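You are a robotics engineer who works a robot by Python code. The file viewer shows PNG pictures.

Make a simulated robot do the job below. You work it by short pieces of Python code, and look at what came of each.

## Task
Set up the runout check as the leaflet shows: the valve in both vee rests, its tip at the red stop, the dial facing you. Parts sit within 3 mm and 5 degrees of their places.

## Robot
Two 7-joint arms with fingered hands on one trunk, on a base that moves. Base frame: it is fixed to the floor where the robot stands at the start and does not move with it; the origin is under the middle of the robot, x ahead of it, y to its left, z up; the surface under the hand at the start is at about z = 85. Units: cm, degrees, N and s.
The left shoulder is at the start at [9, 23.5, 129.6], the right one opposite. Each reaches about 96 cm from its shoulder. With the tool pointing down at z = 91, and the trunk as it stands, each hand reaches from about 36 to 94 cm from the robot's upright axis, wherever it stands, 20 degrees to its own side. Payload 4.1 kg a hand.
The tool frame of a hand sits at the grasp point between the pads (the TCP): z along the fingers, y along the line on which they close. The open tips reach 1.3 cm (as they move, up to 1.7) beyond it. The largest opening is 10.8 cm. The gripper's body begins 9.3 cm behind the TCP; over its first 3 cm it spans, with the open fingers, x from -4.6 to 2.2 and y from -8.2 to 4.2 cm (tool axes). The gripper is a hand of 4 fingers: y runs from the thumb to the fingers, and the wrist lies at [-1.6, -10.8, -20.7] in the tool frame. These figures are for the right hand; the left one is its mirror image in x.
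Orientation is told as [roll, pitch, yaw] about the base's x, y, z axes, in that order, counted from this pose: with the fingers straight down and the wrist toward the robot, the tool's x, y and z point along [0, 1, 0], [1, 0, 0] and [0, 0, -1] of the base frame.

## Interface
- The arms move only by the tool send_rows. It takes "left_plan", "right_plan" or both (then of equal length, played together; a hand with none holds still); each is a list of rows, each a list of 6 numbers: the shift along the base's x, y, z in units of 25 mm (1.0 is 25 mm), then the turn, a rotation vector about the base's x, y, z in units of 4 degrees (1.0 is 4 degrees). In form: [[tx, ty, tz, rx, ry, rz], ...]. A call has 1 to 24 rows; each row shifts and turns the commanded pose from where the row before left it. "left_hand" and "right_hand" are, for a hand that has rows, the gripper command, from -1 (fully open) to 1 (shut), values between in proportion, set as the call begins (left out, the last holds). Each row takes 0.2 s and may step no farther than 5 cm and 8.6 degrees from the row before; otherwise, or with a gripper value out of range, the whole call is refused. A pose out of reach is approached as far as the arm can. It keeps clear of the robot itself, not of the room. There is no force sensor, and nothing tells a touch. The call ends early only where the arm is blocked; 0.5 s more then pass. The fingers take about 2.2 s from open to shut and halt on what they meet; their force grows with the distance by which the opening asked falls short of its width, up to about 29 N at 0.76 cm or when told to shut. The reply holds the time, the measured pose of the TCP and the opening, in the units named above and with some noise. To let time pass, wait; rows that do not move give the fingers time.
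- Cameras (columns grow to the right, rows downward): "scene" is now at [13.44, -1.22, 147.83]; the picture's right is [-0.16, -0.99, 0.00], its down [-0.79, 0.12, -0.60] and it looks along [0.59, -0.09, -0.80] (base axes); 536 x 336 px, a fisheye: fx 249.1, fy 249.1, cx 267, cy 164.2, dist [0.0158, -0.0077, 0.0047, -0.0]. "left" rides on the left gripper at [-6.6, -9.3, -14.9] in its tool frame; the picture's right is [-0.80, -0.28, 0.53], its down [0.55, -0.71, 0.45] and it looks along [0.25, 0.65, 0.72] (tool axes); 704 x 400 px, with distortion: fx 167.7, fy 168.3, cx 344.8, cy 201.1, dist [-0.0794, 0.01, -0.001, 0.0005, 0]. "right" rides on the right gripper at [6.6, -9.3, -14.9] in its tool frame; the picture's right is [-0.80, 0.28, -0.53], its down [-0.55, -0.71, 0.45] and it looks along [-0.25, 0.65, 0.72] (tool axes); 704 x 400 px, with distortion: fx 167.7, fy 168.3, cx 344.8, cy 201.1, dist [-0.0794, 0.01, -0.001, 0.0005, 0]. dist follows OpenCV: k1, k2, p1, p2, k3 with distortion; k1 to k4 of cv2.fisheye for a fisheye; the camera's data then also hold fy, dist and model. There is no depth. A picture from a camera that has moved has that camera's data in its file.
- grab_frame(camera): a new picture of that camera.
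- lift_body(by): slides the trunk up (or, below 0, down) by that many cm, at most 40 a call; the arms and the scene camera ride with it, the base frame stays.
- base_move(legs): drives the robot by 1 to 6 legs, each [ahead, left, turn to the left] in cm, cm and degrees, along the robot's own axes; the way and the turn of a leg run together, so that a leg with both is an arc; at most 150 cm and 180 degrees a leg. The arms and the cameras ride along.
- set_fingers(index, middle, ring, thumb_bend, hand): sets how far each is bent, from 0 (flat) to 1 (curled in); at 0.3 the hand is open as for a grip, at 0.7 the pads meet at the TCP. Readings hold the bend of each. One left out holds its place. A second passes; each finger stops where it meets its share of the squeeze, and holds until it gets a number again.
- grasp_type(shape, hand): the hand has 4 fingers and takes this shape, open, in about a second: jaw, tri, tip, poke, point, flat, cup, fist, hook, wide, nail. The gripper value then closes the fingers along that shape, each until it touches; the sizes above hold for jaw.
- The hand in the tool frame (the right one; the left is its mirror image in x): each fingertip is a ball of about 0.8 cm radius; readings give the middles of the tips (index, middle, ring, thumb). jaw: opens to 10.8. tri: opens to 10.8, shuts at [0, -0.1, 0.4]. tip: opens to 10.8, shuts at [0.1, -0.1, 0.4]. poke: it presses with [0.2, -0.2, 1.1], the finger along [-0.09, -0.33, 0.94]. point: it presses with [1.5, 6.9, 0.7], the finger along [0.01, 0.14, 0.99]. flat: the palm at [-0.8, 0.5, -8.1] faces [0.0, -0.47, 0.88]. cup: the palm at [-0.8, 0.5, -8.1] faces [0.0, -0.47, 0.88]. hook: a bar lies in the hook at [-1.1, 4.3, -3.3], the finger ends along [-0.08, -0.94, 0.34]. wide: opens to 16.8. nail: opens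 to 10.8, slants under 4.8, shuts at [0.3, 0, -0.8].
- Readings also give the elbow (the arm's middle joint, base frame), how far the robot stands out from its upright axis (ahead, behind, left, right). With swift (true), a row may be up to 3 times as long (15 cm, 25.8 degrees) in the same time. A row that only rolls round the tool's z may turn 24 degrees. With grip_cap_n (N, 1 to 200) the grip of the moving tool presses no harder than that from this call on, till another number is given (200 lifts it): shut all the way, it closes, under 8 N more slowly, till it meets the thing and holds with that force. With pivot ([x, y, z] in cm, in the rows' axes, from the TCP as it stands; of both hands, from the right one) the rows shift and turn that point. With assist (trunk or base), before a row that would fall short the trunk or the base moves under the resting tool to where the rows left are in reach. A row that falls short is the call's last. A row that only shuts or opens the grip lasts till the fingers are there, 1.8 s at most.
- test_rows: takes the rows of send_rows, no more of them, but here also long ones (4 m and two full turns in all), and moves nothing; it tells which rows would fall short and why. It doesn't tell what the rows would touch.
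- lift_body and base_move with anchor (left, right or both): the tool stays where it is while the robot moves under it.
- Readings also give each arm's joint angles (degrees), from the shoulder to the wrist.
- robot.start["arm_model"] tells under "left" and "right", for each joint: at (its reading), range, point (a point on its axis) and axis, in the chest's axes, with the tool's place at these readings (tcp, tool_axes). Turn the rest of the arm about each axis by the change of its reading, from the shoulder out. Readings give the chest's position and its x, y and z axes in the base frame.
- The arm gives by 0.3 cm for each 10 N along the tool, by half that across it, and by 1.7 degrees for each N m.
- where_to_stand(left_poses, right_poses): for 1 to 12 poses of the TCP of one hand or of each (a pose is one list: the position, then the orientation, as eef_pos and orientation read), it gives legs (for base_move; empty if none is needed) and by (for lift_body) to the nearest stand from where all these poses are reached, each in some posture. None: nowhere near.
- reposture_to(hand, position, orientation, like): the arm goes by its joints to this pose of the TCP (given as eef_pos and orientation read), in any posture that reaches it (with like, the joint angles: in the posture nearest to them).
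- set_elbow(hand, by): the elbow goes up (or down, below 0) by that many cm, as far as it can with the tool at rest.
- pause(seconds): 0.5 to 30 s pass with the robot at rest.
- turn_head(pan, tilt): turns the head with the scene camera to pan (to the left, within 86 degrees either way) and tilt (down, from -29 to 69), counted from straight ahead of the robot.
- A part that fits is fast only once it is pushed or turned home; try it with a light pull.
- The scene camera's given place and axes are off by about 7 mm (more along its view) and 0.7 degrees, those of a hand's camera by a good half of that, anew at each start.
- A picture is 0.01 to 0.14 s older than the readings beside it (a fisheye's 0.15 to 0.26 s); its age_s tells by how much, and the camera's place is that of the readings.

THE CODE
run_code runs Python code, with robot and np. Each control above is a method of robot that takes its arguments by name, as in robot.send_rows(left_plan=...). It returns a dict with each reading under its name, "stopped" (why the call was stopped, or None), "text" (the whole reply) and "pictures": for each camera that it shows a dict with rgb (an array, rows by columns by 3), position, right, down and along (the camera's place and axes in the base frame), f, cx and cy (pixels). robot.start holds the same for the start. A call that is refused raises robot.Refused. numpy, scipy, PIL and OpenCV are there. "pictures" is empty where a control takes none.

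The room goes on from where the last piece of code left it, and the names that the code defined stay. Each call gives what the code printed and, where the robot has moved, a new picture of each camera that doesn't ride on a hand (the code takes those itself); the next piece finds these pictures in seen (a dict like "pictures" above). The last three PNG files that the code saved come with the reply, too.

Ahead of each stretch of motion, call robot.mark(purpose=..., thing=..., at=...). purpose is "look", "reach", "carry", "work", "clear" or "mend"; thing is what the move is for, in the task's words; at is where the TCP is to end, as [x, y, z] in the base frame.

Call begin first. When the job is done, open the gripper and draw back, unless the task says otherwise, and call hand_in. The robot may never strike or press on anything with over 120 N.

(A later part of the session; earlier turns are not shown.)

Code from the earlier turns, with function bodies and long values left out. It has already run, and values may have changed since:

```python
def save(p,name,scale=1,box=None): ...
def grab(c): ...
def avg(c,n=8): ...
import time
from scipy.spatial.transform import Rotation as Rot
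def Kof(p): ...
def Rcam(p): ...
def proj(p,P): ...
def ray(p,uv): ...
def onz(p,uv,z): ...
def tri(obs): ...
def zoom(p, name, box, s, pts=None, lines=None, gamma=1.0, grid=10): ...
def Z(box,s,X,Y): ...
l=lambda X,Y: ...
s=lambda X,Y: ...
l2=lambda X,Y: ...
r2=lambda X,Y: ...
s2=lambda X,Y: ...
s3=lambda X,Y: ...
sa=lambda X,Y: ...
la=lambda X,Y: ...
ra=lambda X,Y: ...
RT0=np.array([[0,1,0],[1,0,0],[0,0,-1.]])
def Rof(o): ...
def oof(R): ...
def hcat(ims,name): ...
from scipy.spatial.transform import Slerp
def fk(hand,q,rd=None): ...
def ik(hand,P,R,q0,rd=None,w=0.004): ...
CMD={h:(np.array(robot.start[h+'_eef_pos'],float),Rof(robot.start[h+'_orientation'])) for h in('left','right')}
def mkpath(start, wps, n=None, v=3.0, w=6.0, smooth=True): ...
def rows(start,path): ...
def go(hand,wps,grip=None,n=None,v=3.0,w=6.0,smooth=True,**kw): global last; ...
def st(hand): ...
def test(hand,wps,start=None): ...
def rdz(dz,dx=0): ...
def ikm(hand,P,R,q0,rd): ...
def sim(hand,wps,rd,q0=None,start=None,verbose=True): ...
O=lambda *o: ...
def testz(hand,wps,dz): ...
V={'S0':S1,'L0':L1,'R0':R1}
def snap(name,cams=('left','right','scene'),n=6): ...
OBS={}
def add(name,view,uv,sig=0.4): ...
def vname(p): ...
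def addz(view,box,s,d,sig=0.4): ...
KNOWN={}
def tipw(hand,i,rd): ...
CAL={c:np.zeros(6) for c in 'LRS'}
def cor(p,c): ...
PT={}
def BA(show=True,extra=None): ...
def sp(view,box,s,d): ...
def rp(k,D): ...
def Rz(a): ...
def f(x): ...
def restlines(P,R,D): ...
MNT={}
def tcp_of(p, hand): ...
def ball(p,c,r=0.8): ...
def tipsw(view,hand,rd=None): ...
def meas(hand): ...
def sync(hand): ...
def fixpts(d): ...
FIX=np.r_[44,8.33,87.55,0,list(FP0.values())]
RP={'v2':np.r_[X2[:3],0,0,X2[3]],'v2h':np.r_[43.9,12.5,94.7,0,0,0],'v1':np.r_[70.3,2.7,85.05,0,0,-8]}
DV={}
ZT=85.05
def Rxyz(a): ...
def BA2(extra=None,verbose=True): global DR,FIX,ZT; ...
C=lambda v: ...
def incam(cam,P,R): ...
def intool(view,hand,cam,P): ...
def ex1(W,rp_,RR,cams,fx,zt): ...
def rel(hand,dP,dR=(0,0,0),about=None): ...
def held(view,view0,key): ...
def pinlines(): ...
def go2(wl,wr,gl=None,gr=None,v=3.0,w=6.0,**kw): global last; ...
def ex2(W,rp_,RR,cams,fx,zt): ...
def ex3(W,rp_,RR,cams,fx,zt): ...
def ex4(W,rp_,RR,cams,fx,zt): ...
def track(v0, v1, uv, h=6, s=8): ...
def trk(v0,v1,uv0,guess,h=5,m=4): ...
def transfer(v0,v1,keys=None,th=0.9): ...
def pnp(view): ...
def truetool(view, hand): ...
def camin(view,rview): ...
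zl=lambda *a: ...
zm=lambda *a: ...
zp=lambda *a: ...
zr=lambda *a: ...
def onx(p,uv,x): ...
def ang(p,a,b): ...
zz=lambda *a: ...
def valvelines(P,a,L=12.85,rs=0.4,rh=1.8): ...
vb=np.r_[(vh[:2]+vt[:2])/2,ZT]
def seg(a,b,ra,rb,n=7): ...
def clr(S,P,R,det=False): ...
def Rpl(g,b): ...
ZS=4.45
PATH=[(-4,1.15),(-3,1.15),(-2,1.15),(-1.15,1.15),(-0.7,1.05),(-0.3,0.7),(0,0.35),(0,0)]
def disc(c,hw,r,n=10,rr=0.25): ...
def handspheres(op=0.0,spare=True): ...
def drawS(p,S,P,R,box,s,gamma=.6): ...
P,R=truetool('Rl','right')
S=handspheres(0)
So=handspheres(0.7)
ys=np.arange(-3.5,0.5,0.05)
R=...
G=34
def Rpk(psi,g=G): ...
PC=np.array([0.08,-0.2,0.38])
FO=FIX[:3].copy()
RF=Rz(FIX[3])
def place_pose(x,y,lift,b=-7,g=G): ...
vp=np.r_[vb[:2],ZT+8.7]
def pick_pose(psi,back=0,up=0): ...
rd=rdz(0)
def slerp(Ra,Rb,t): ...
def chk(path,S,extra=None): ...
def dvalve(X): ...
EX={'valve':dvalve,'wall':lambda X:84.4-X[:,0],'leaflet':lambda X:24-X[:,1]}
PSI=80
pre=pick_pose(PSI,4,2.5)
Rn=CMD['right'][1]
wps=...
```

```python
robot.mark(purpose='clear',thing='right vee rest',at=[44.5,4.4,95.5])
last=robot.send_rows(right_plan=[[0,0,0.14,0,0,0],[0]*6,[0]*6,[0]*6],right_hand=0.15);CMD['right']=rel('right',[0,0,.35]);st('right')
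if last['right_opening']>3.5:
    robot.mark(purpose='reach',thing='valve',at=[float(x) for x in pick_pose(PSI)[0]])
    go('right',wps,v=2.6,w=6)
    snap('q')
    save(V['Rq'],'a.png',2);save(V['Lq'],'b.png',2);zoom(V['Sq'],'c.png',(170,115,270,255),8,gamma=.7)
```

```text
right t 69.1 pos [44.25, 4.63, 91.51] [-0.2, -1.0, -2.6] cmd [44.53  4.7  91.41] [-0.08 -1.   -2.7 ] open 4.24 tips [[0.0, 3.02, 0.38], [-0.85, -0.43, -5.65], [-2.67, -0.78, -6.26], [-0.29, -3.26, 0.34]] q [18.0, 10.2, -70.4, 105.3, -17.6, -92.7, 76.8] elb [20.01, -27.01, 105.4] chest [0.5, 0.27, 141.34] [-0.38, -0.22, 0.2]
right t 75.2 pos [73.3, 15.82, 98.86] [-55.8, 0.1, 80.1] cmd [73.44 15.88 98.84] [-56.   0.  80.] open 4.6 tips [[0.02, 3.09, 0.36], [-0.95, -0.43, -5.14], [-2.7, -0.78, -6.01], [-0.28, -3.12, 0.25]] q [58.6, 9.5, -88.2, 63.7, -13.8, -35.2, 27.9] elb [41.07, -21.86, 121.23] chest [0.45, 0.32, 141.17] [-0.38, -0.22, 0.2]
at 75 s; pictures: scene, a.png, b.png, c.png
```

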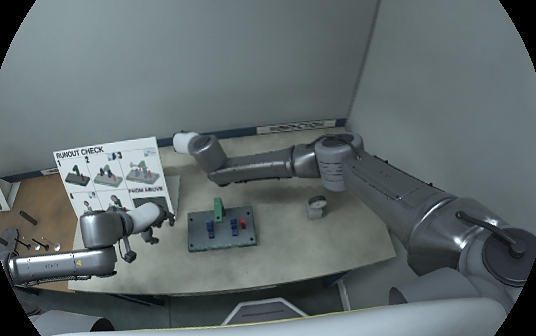

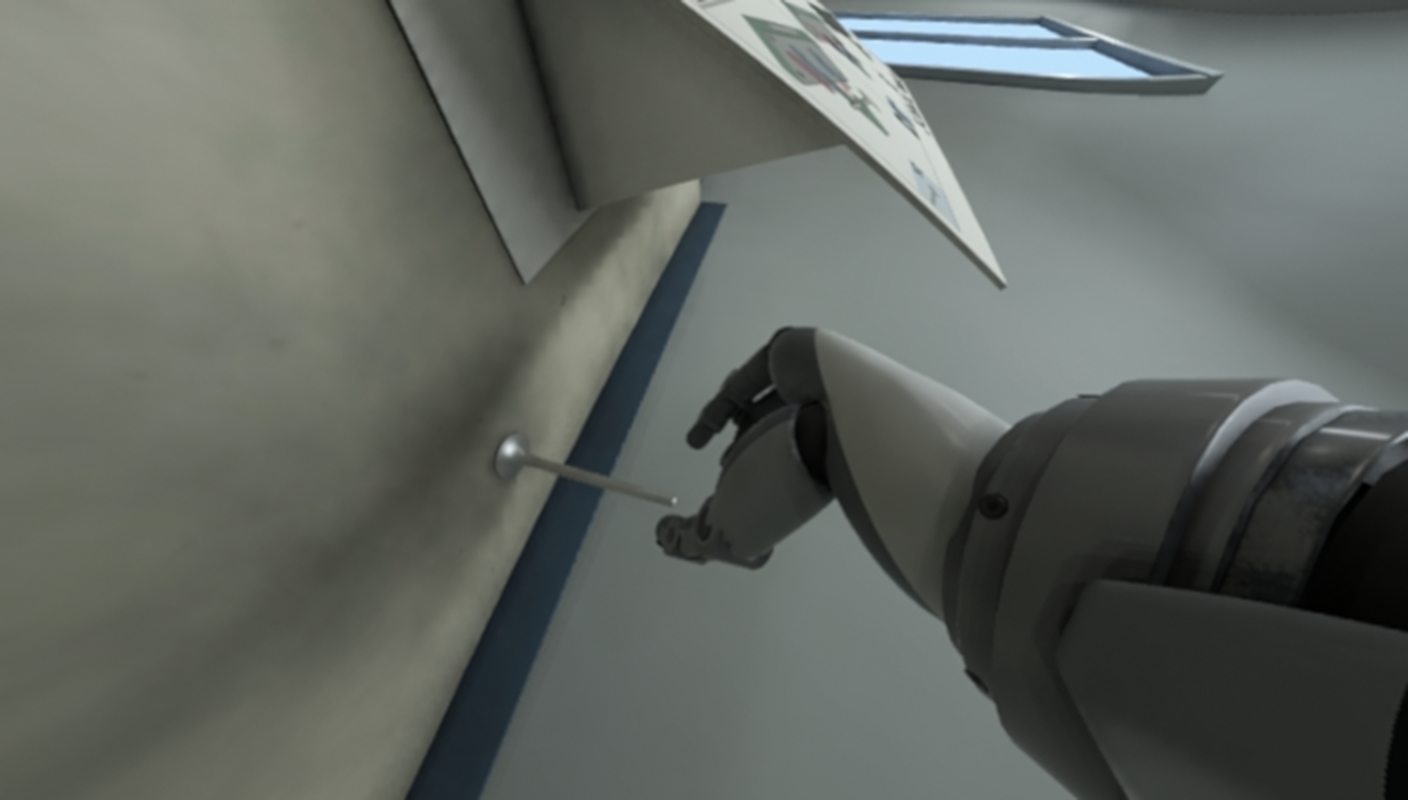

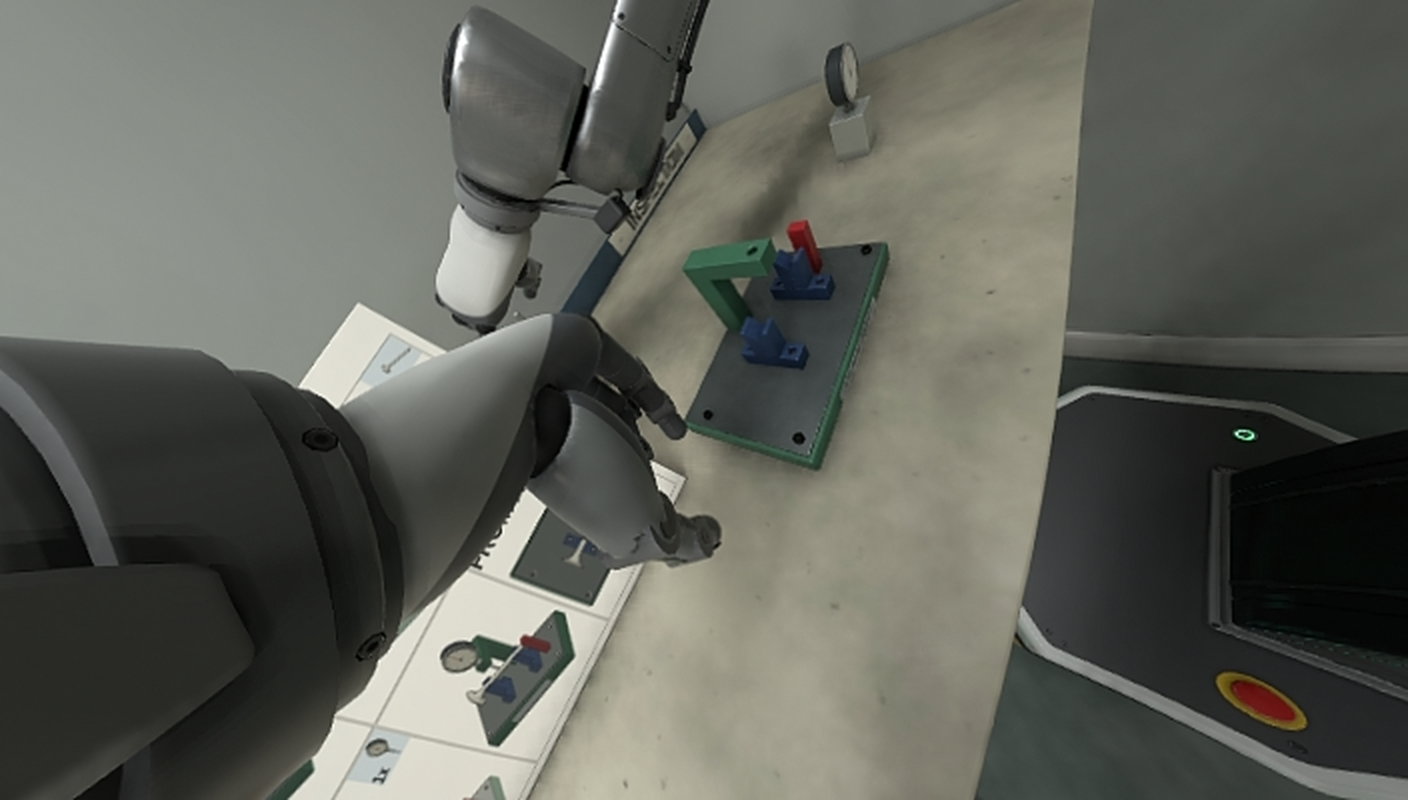

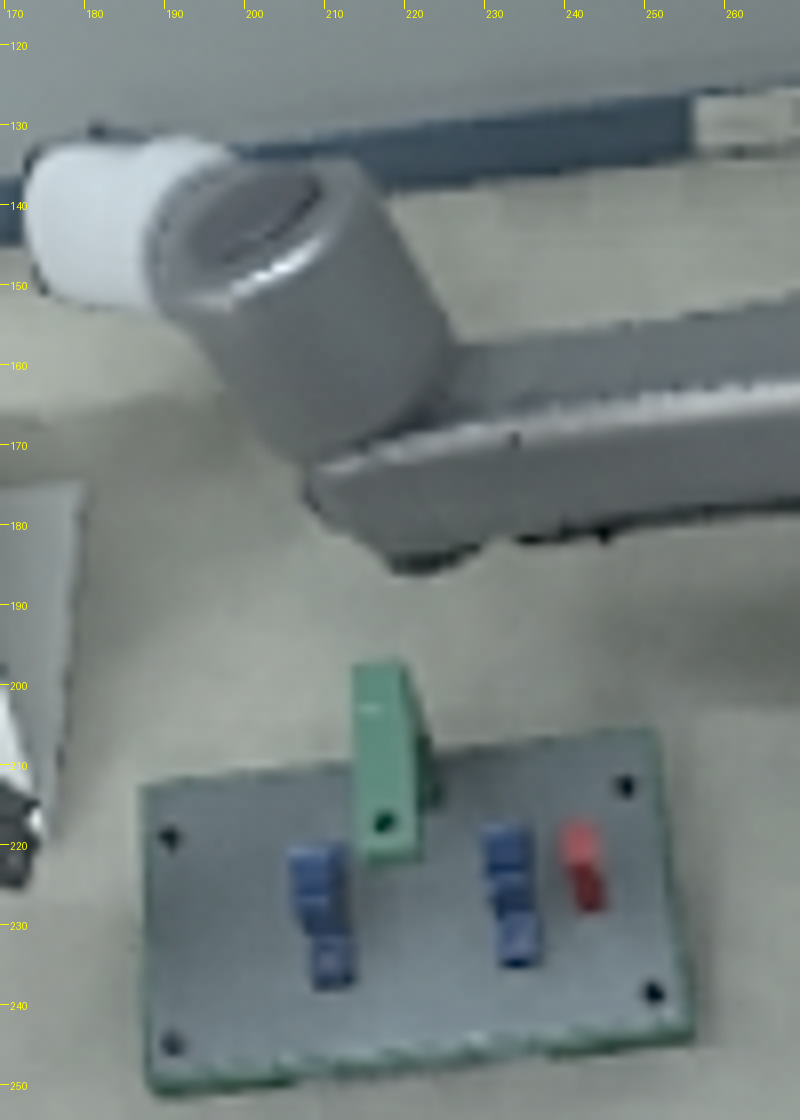

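```python
zoom(V['Rq'],'a.png',(240,205,360,270),13,gamma=.7)
zoom(C('Rq'),'b.png',(240,205,360,270),13,gamma=.7,lines=valvelines(vb,[0,0,1]))
```

```text
at 75 s; pictures: a.png, b.png
```

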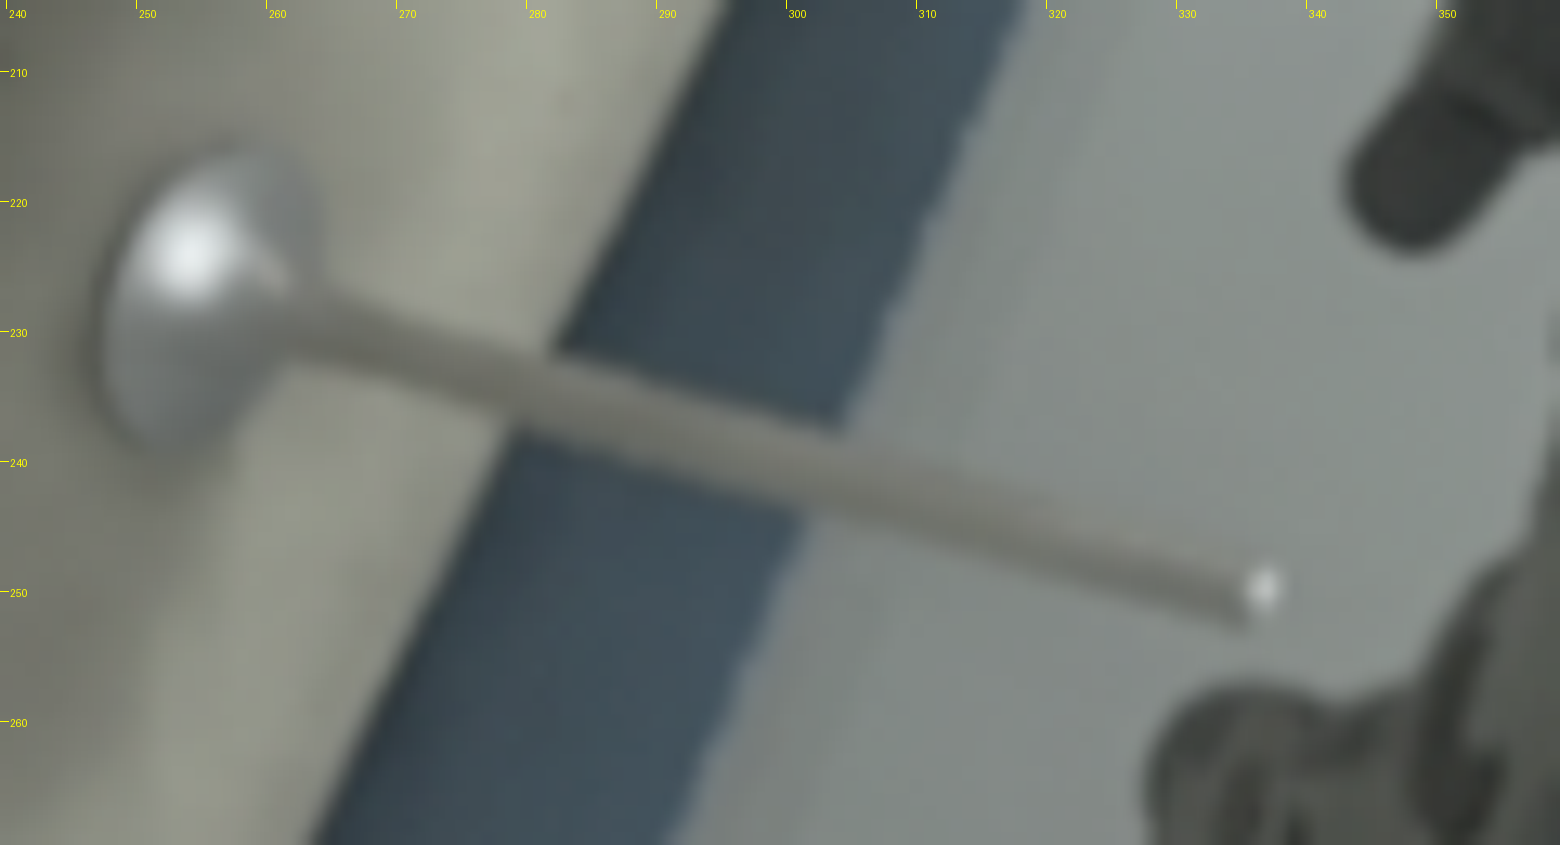

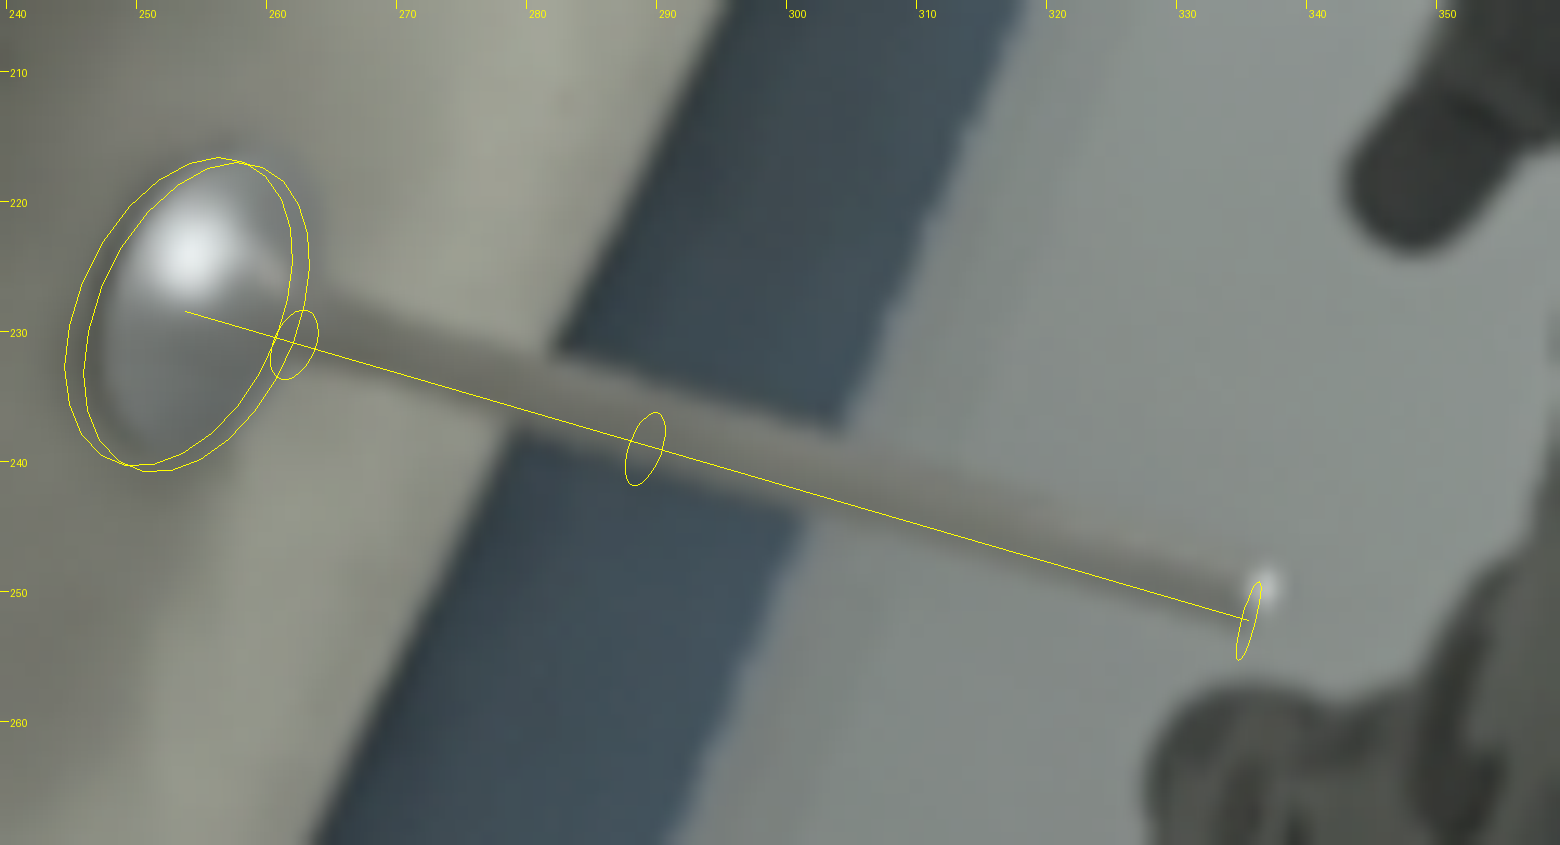

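```python
addz('Rq',(240,205),13,dict(vhead=(208,298),vtip=(1262,596)),0.4)
addz('Lh',(270,85),12,dict(vhead=(551,715),vtip=(101,256)),0.5)
addz('Rq',(0,0),2,dict(leafBack=(524,285)),1.0);addz('Ri',(0,0),2,dict(leafBack=(293,396)),1.0)
KNOWN['rIdx_q']=(tipsw('Rq','right')[0],0.05);add('rIdx_q','Rq',Z((240,205),13,1412,186),0.4)
def ex5(W,rp_,RR,cams,fx,zt):
    return np.r_[ex4(W,rp_,RR,cams,fx,zt),(W['vhead'][2]-zt-0.2)/.08,(W['vtip'][:2]-W['vhead'][:2])/.02]
BA2(ex5,verbose=False);print(PT['vhead'],PT['vtip'],ZT,DV['Rq'],CAL['R'],FIX[:4])
for v in OBS['vtip']: print(v,proj(C(v),PT['vtip'])[0]-OBS['vtip'][v][0],proj(C(v),PT['vhead'])[0]-OBS['vhead'][v][0])
vb=np.r_[PT['vtip'][:2],ZT];VL=PT['vtip'][2]-ZT;print(VL)
zoom(C('Rq'),'b.png',(240,205,360,270),13,gamma=.7,lines=valvelines(vb,[0,0,1],VL))
vp=np.r_[vb[:2],PT['vtip'][2]-4.15]
Pt,Rt=truetool('Rq','right');print(Pt,oof(Rt),'need',vp-(Pt+Rt@PC))
```

```text
[76.81 15.17 85.4 ] [76.81 15.18 98.11] 85.22378025050136 [ 0.02  0.03 -0.02 -0.09  0.03 -0.04] [ 0.21 -0.41 -0.85  0.21  0.44  0.01] [43.99  8.24 87.68  0.51]
L00 [0.52 0.53] [ 0.33 -0.02]
R00 [-0.03 -0.28] [-0.   -0.24]
S00 [-0.22 -1.14] [-0.3   0.17]
La [-0.97  0.94] [-0.15  0.88]
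Le [-0.54  0.03] [-0.17  0.17]
Ri [-0.08  0.16] [ 0.03 -0.17]
Rq [-0.17  0.42] [-0.04  0.08]
Lh [ 0.12 -0.15] [-0.17  0.17]
12.885120664166521
[73.4  15.91 99.12] [-56.06   0.09  80.15] need [ 3.17 -0.49 -4.88]
at 75 s; pictures: b.png
```

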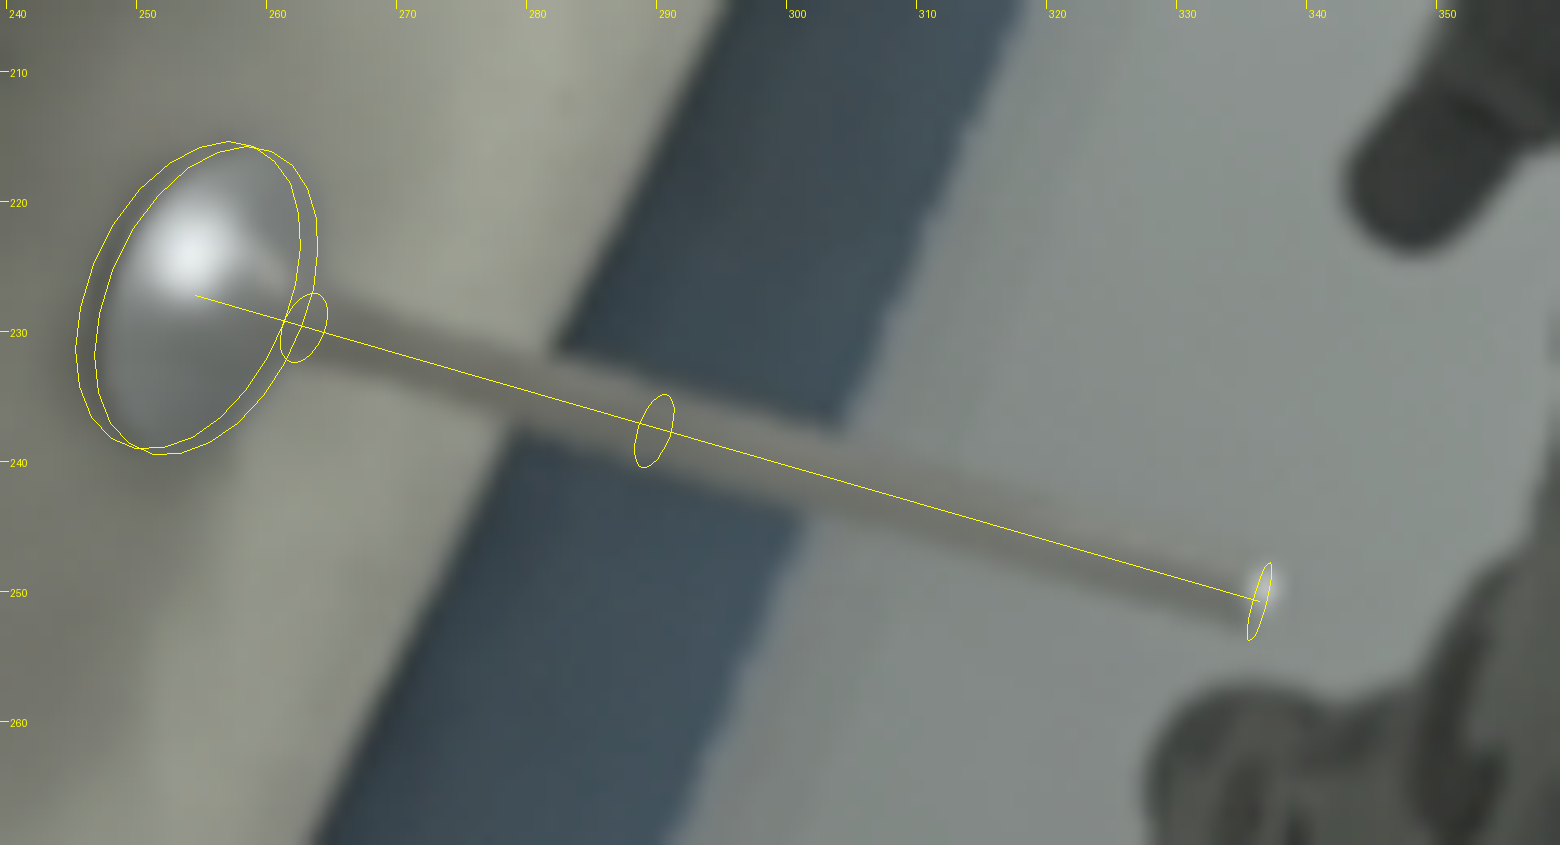

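```python
print(intool('Rl','right',C('Rl'),RP['v1h'][:3]+Rxyz(RP['v1h'][3:])@[0,0,3.5]),intool('Le','left',C('Le'),RP['v2h'][:3]+Rxyz(RP['v2h'][3:])@[0,0,3.5]))
def toolcam(view,hand):
    Rm,tm=MNT[hand];c=CAL[view[0]];p=dict(V[view]);p['position']=tm+Rm@c[:3];p['right'],p['down'],p['along']=(Rm@Rot.from_rotvec(np.radians(c[3:])).as_matrix()).T;return p
ims=[]
p=toolcam('R0','right');ims.append(zoom(p,None,(315,185,375,315),9,gamma=.6,lines=[ball(p,np.array([0.05,6.1,0.33]),.7),ball(p,np.array([-0.68,-6.12,0.19]),.8)]))
p=toolcam('L0','left');ims.append(zoom(p,None,(315,185,375,315),9,gamma=.6,lines=[ball(p,np.array([-0.07,6.09,0.39]),.7),ball(p,np.array([0.72,-6.14,0.22]),.8)]))
hcat(ims,'a.png')
```

```text
[ 0.25 -0.39  0.25] [-0.11 -0.12  0.45]
at 75 s; pictures: a.png
```

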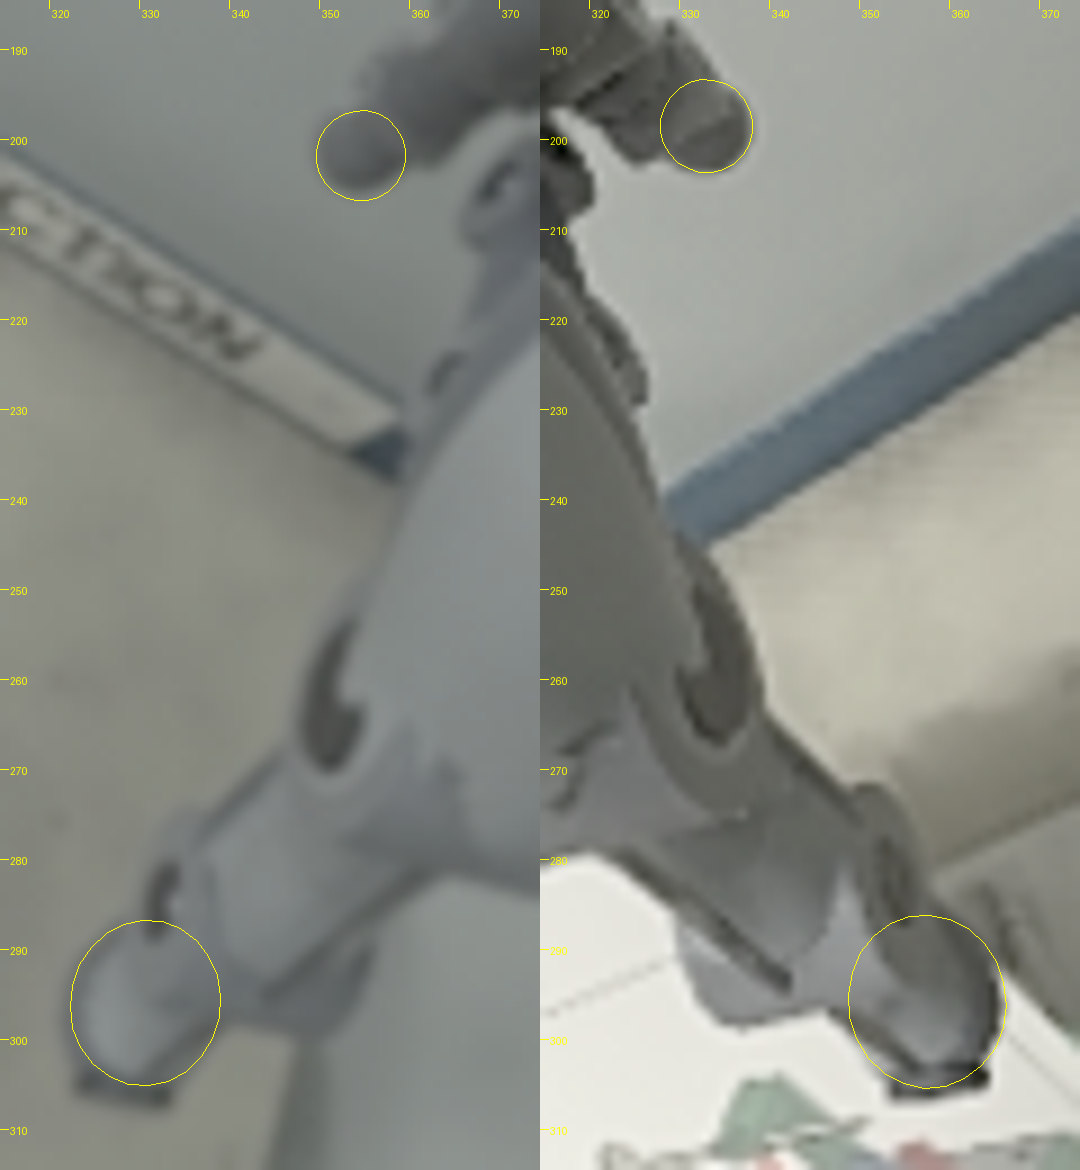

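```python
TOOLOBS=[('R0','right',[0.05,6.1,0.33],Z((315,185),9,357,152)),('R0','right',[-0.68,-6.12,0.19],Z((315,185),9,137,1008)),('L0','left',[-0.07,6.09,0.39],Z((315,185),9,709-540,124)),('L0','left',[0.72,-6.14,0.22],Z((315,185),9,922-540,1003)),
('Ri','right',[-0.05,3.39,0.47],Z((295,205),14,760,176)),('Rq','right',[0.02,3.09,0.36],Z((240,205),13,1412,186))]
for k in('rIdx_i','rIdx_q'): KNOWN.pop(k,None);OBS.pop(k,None)
def intool2(hand,cal,cam,P):
    Rm,tm=MNT[hand];q=Rcam(cam).T@(P-cam['position']);return tm+Rm@(cal[:3]+Rot.from_rotvec(np.radians(cal[3:])).as_matrix()@q)
def calof(view,cam):
    # recover mount calibration + view offset from a corrected camera
    R=Rcam(V[view]);return np.r_[R.T@(cam['position']-V[view]['position']),np.degrees(Rot.from_matrix(R.T@Rcam(cam)).as_rotvec())]
import inspect
def ex6(W,rp_,RR,cams,fx,zt):
    cal={c:np.mean([calof(v,p) for v,p in cams.items() if v[0]==c],0) for c in 'LR'};out=[ex5(W,rp_,RR,cams,fx,zt)]
    for v,h,X,uv in TOOLOBS:
        Rm,tm=MNT[h];c=cal[v[0]];p=dict(V[v]);p['position']=tm+Rm@c[:3];p['right'],p['down'],p['along']=(Rm@Rot.from_rotvec(np.radians(c[3:])).as_matrix()).T
        out.append((proj(p,X)[0]-uv)/0.5)
    out.append([(intool2('right',cal['R'],cams['Rl'],rp_['v1h'][:3]+RR['v1h']@[0,0,3.5])[1]+0.26)/.05,(intool2('left',cal['L'],cams['Le'],rp_['v2h'][:3]+RR['v2h']@[0,0,3.5])[1]+0.26)/.05])
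    return np.concatenate(out)
t=time.time();BA2(ex6,verbose=False);print(time.time()-t,PT['vhead'],PT['vtip'],ZT,DV['Rq'],CAL,FIX[:4])
print(intool('Rl','right',C('Rl'),RP['v1h'][:3]+Rxyz(RP['v1h'][3:])@[0,0,3.5]),intool('Le','left',C('Le'),RP['v2h'][:3]+Rxyz(RP['v2h'][3:])@[0,0,3.5]))
vb=np.r_[PT['vtip'][:2],ZT];VL=PT['vtip'][2]-ZT;print(VL)
vp=np.r_[vb[:2],PT['vtip'][2]-4.15]
Pt,Rt=truetool('Rq','right');need=vp-(Pt+Rt@PC);print(Pt,oof(Rt),'need',need)
```

```text
31.609076738357544 [76.85 15.15 85.37] [76.85 15.15 98.08] 85.19394270277819 [-0.01  0.06 -0.01 -0.15 -0.03 -0.01] {'L': array([ 0.21, -0.11, -0.33,  0.09,  0.01, -0.01]), 'R': array([ 0.24, -0.4 , -0.8 ,  0.21,  0.41,  0.  ]), 'S': array([ 0.36, -0.04, -0.34,  0.05, -0.33, -0.67])} [44.01  8.21 87.65  0.53]
[ 0.2  -0.33  0.31] [-0.14 -0.14  0.44]
12.884573964902799
[73.43 15.86 99.08] [-56.01   0.11  80.07] need [ 3.18 -0.47 -4.87]
at 75 s; pictures: none, as the robot has not moved
```

```python
go('right',[rel('right',need*[.6,.6,.5]),rel('right',need)],v=1.3)
snap('r',('right','left'))
p=C('Rr');Pt,Rt=truetool('Rr','right');print('off',Rt.T@(vp-Pt)-PC)
zoom(p,'b.png',(255,195,375,275),13,gamma=.6,lines=valvelines(vb,[0,0,1],VL)+[ball(p,Pt+Rt@PC,.15)]);zoom(p,'a.png',(255,195,375,275),13,gamma=.6)
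```

```text
right t 77.2 pos [76.46, 15.37, 94.07] [-56.0, 0.0, 80.2] cmd [76.62 15.41 93.97] [-56.   0.  80.] open 4.6 tips [[0.02, 3.09, 0.36], [-0.95, -0.43, -5.14], [-2.7, -0.78, -6.01], [-0.28, -3.12, 0.25]] q [54.6, 2.2, -83.0, 42.7, -26.6, -21.2, 34.2] elb [38.29, -17.6, 118.43] chest [0.45, 0.29, 141.17] [-0.38, -0.22, 0.2]
off [-0.01 -0.06  0.14]
at 77 s; pictures: scene, b.png, a.png
```

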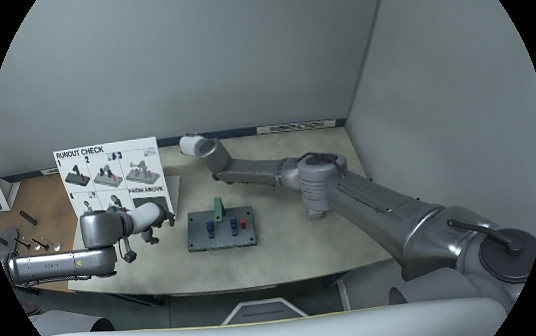

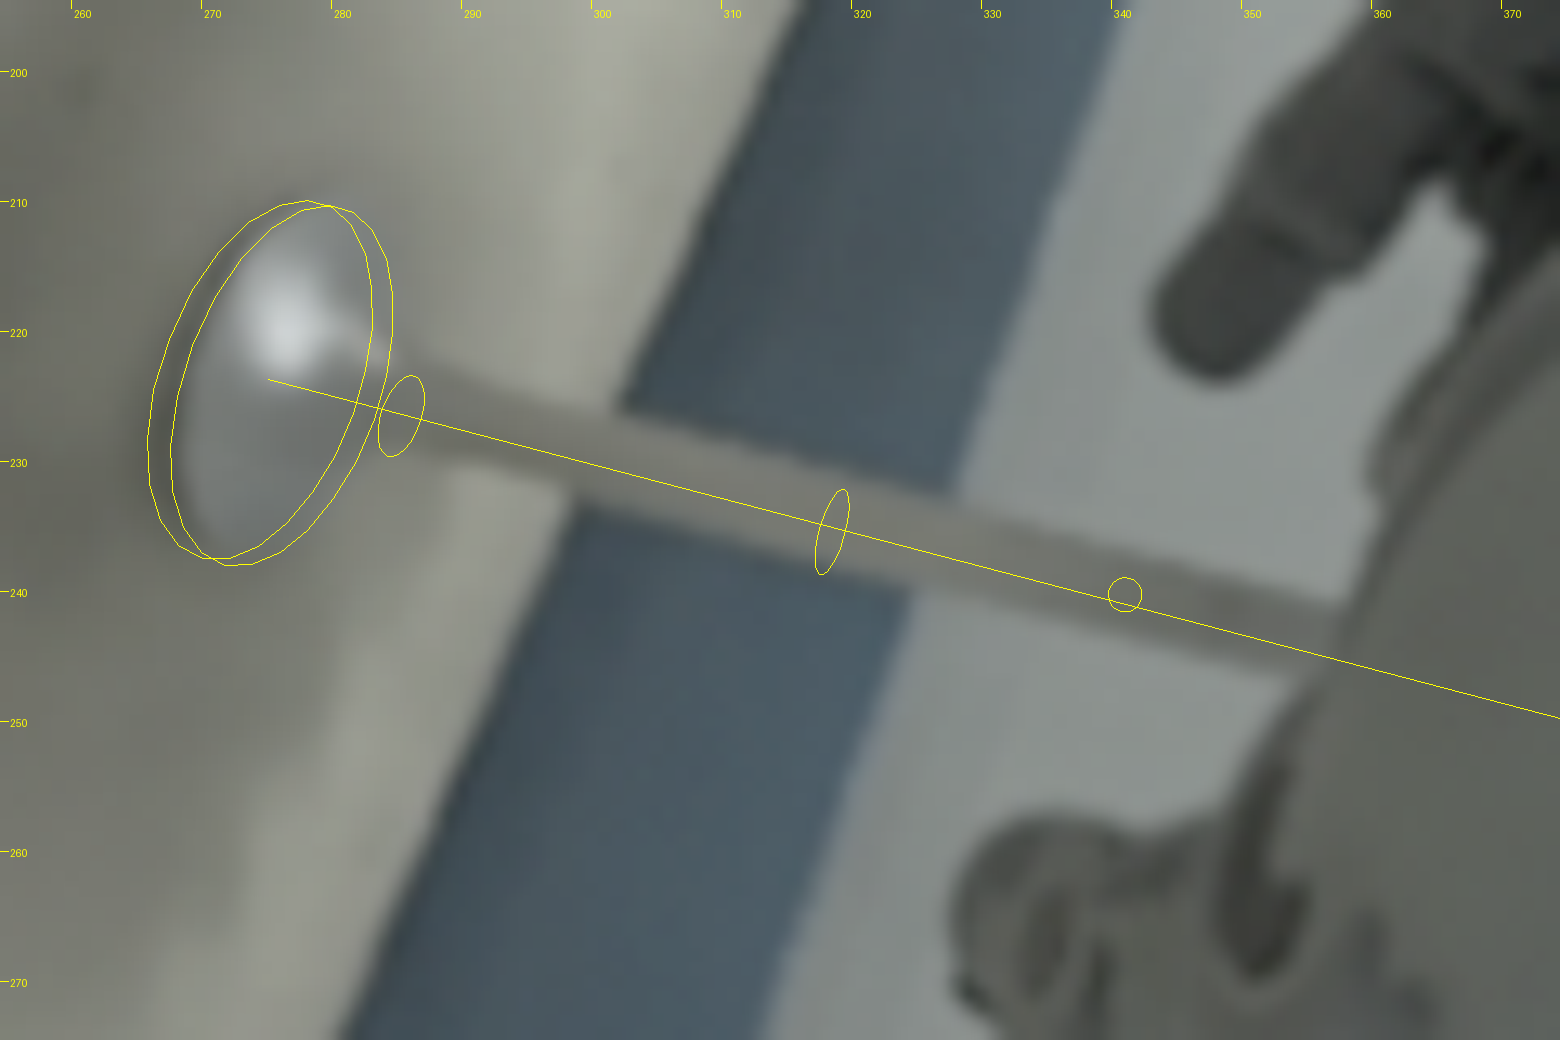

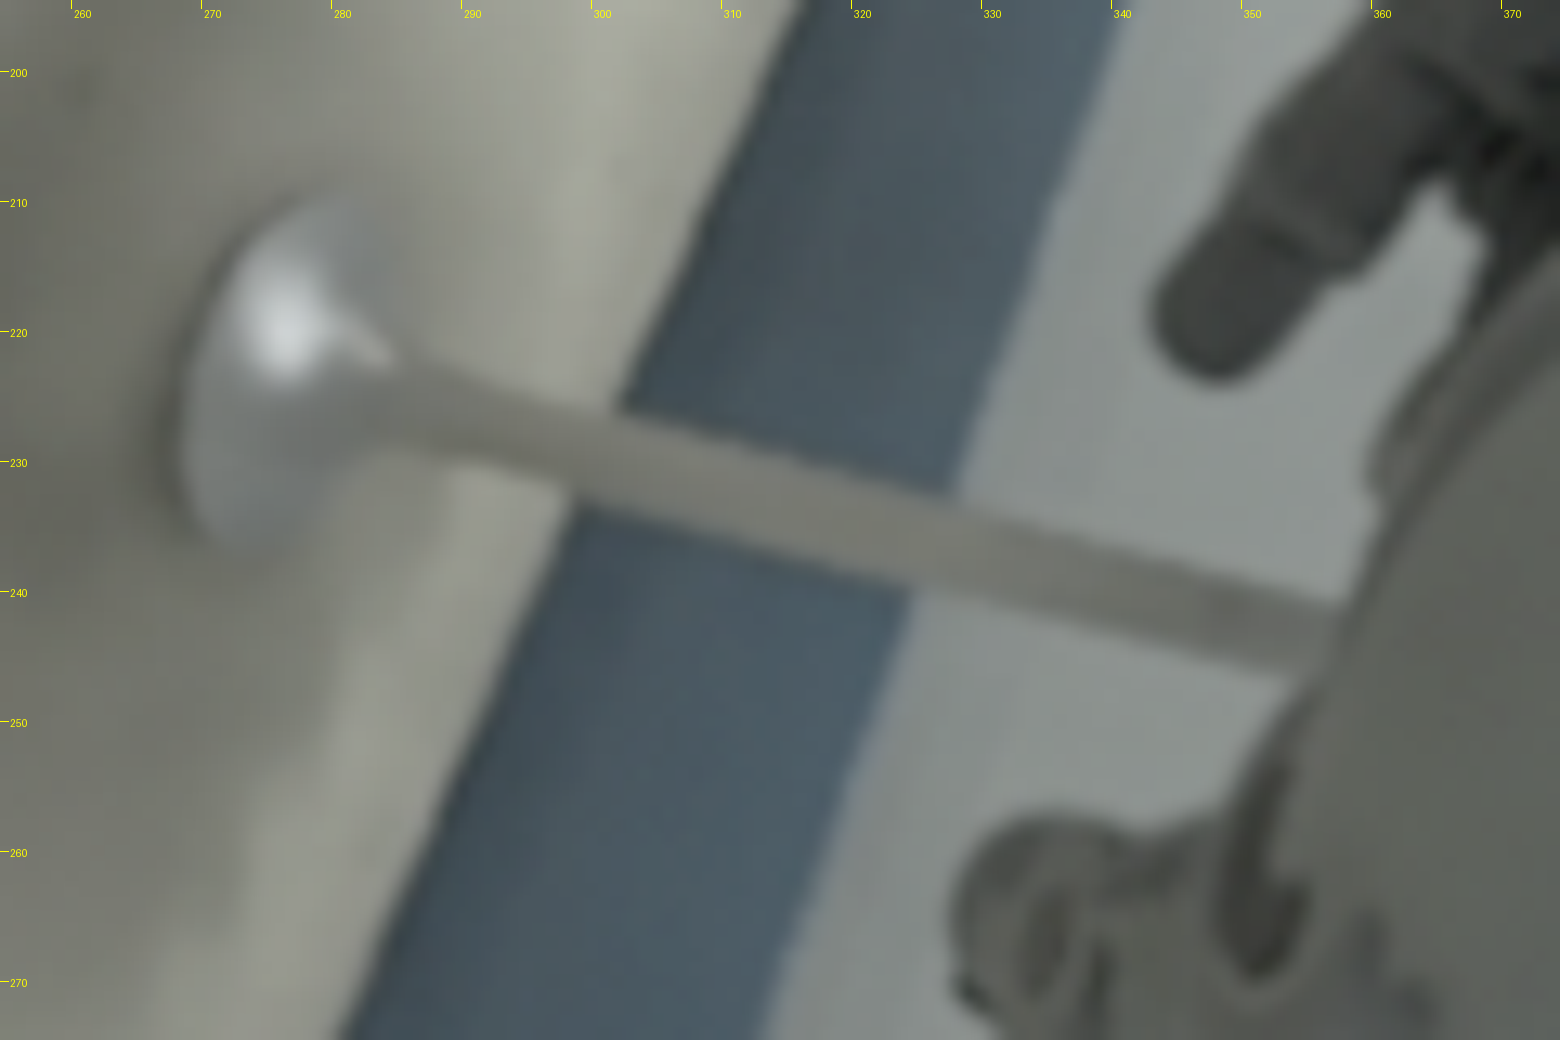

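```python
last=robot.send_rows(right_plan=[[0]*6],right_hand=1,grip_cap_n=7);st('right')
snap('s',('right',))
p=C('Rs')
zoom(p,'a.png',(255,195,375,275),13,gamma=.6,lines=valvelines(vb,[0,0,1],VL))
```

```text
right t 79.5 pos [76.47, 15.35, 94.06] [-56.0, 0.0, 80.2] cmd [76.62 15.41 93.97] [-56.   0.  80.] open 0.2 tips [[0.18, 0.21, 0.4], [-0.96, -0.39, -5.59], [-2.78, -0.76, -6.36], [0.11, -1.09, 0.26]] q [54.6, 2.2, -83.0, 42.6, -26.6, -21.2, 34.2] elb [38.29, -17.6, 118.43] chest [0.44, 0.28, 141.17] [-0.38, -0.22, 0.2]
at 80 s; pictures: scene, a.png
```

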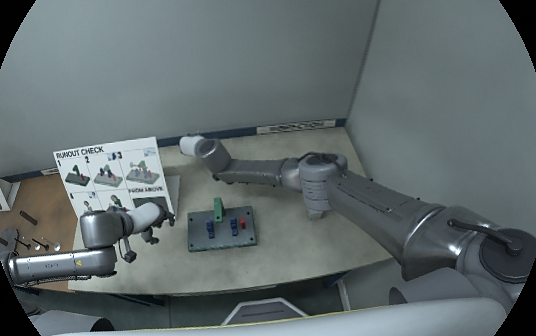

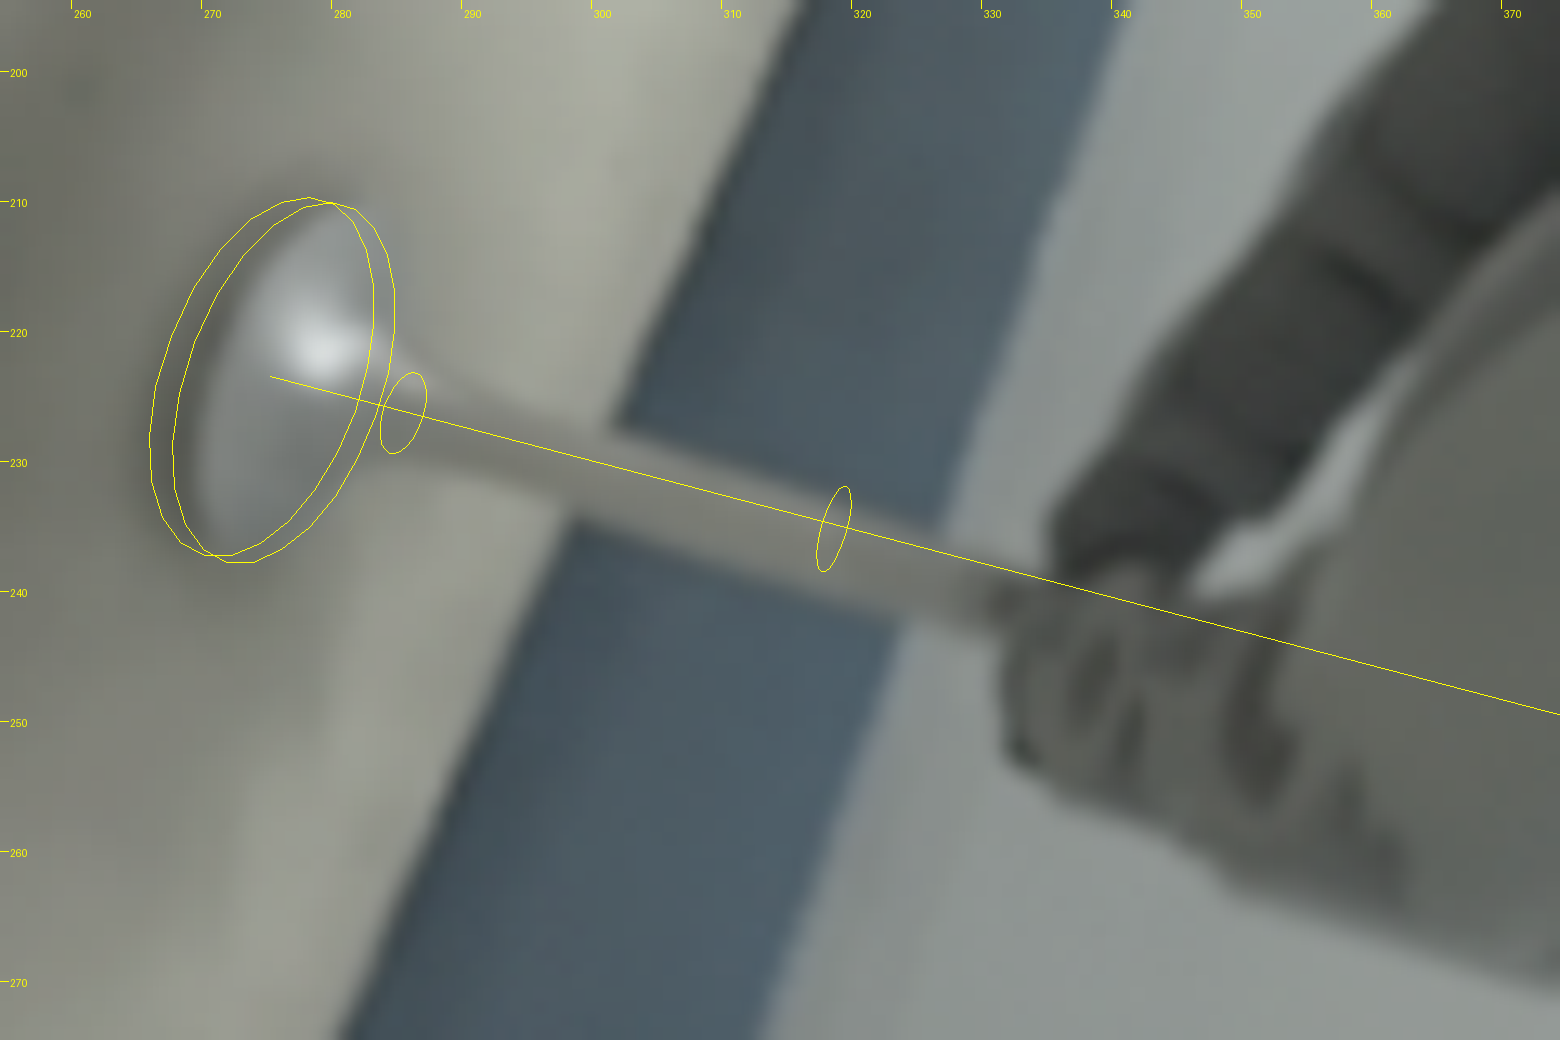

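```python
snap('t',('right','left','scene'),12)
a=[zoom(V[v],None,(260,203,305,245),17,gamma=.8) for v in('Rr','Rt')];hcat(a,'a.png')
def stretch(v,box,s,lo,hi):
    p=dict(V[v]);p['rgb']=np.clip((p['rgb'].astype(float)-lo)/(hi-lo)*255,0,255).astype(np.uint8);return zoom(p,None,box,s)
stretch('Rt',(315,215,375,270),22,10,110).save('b.png')
hcat([zoom(V[v],None,(235,125,300,180),12,gamma=.7) for v in('Lr','Lt')],'c.png')
```

```text
at 80 s; pictures: a.png, b.png, c.png
```

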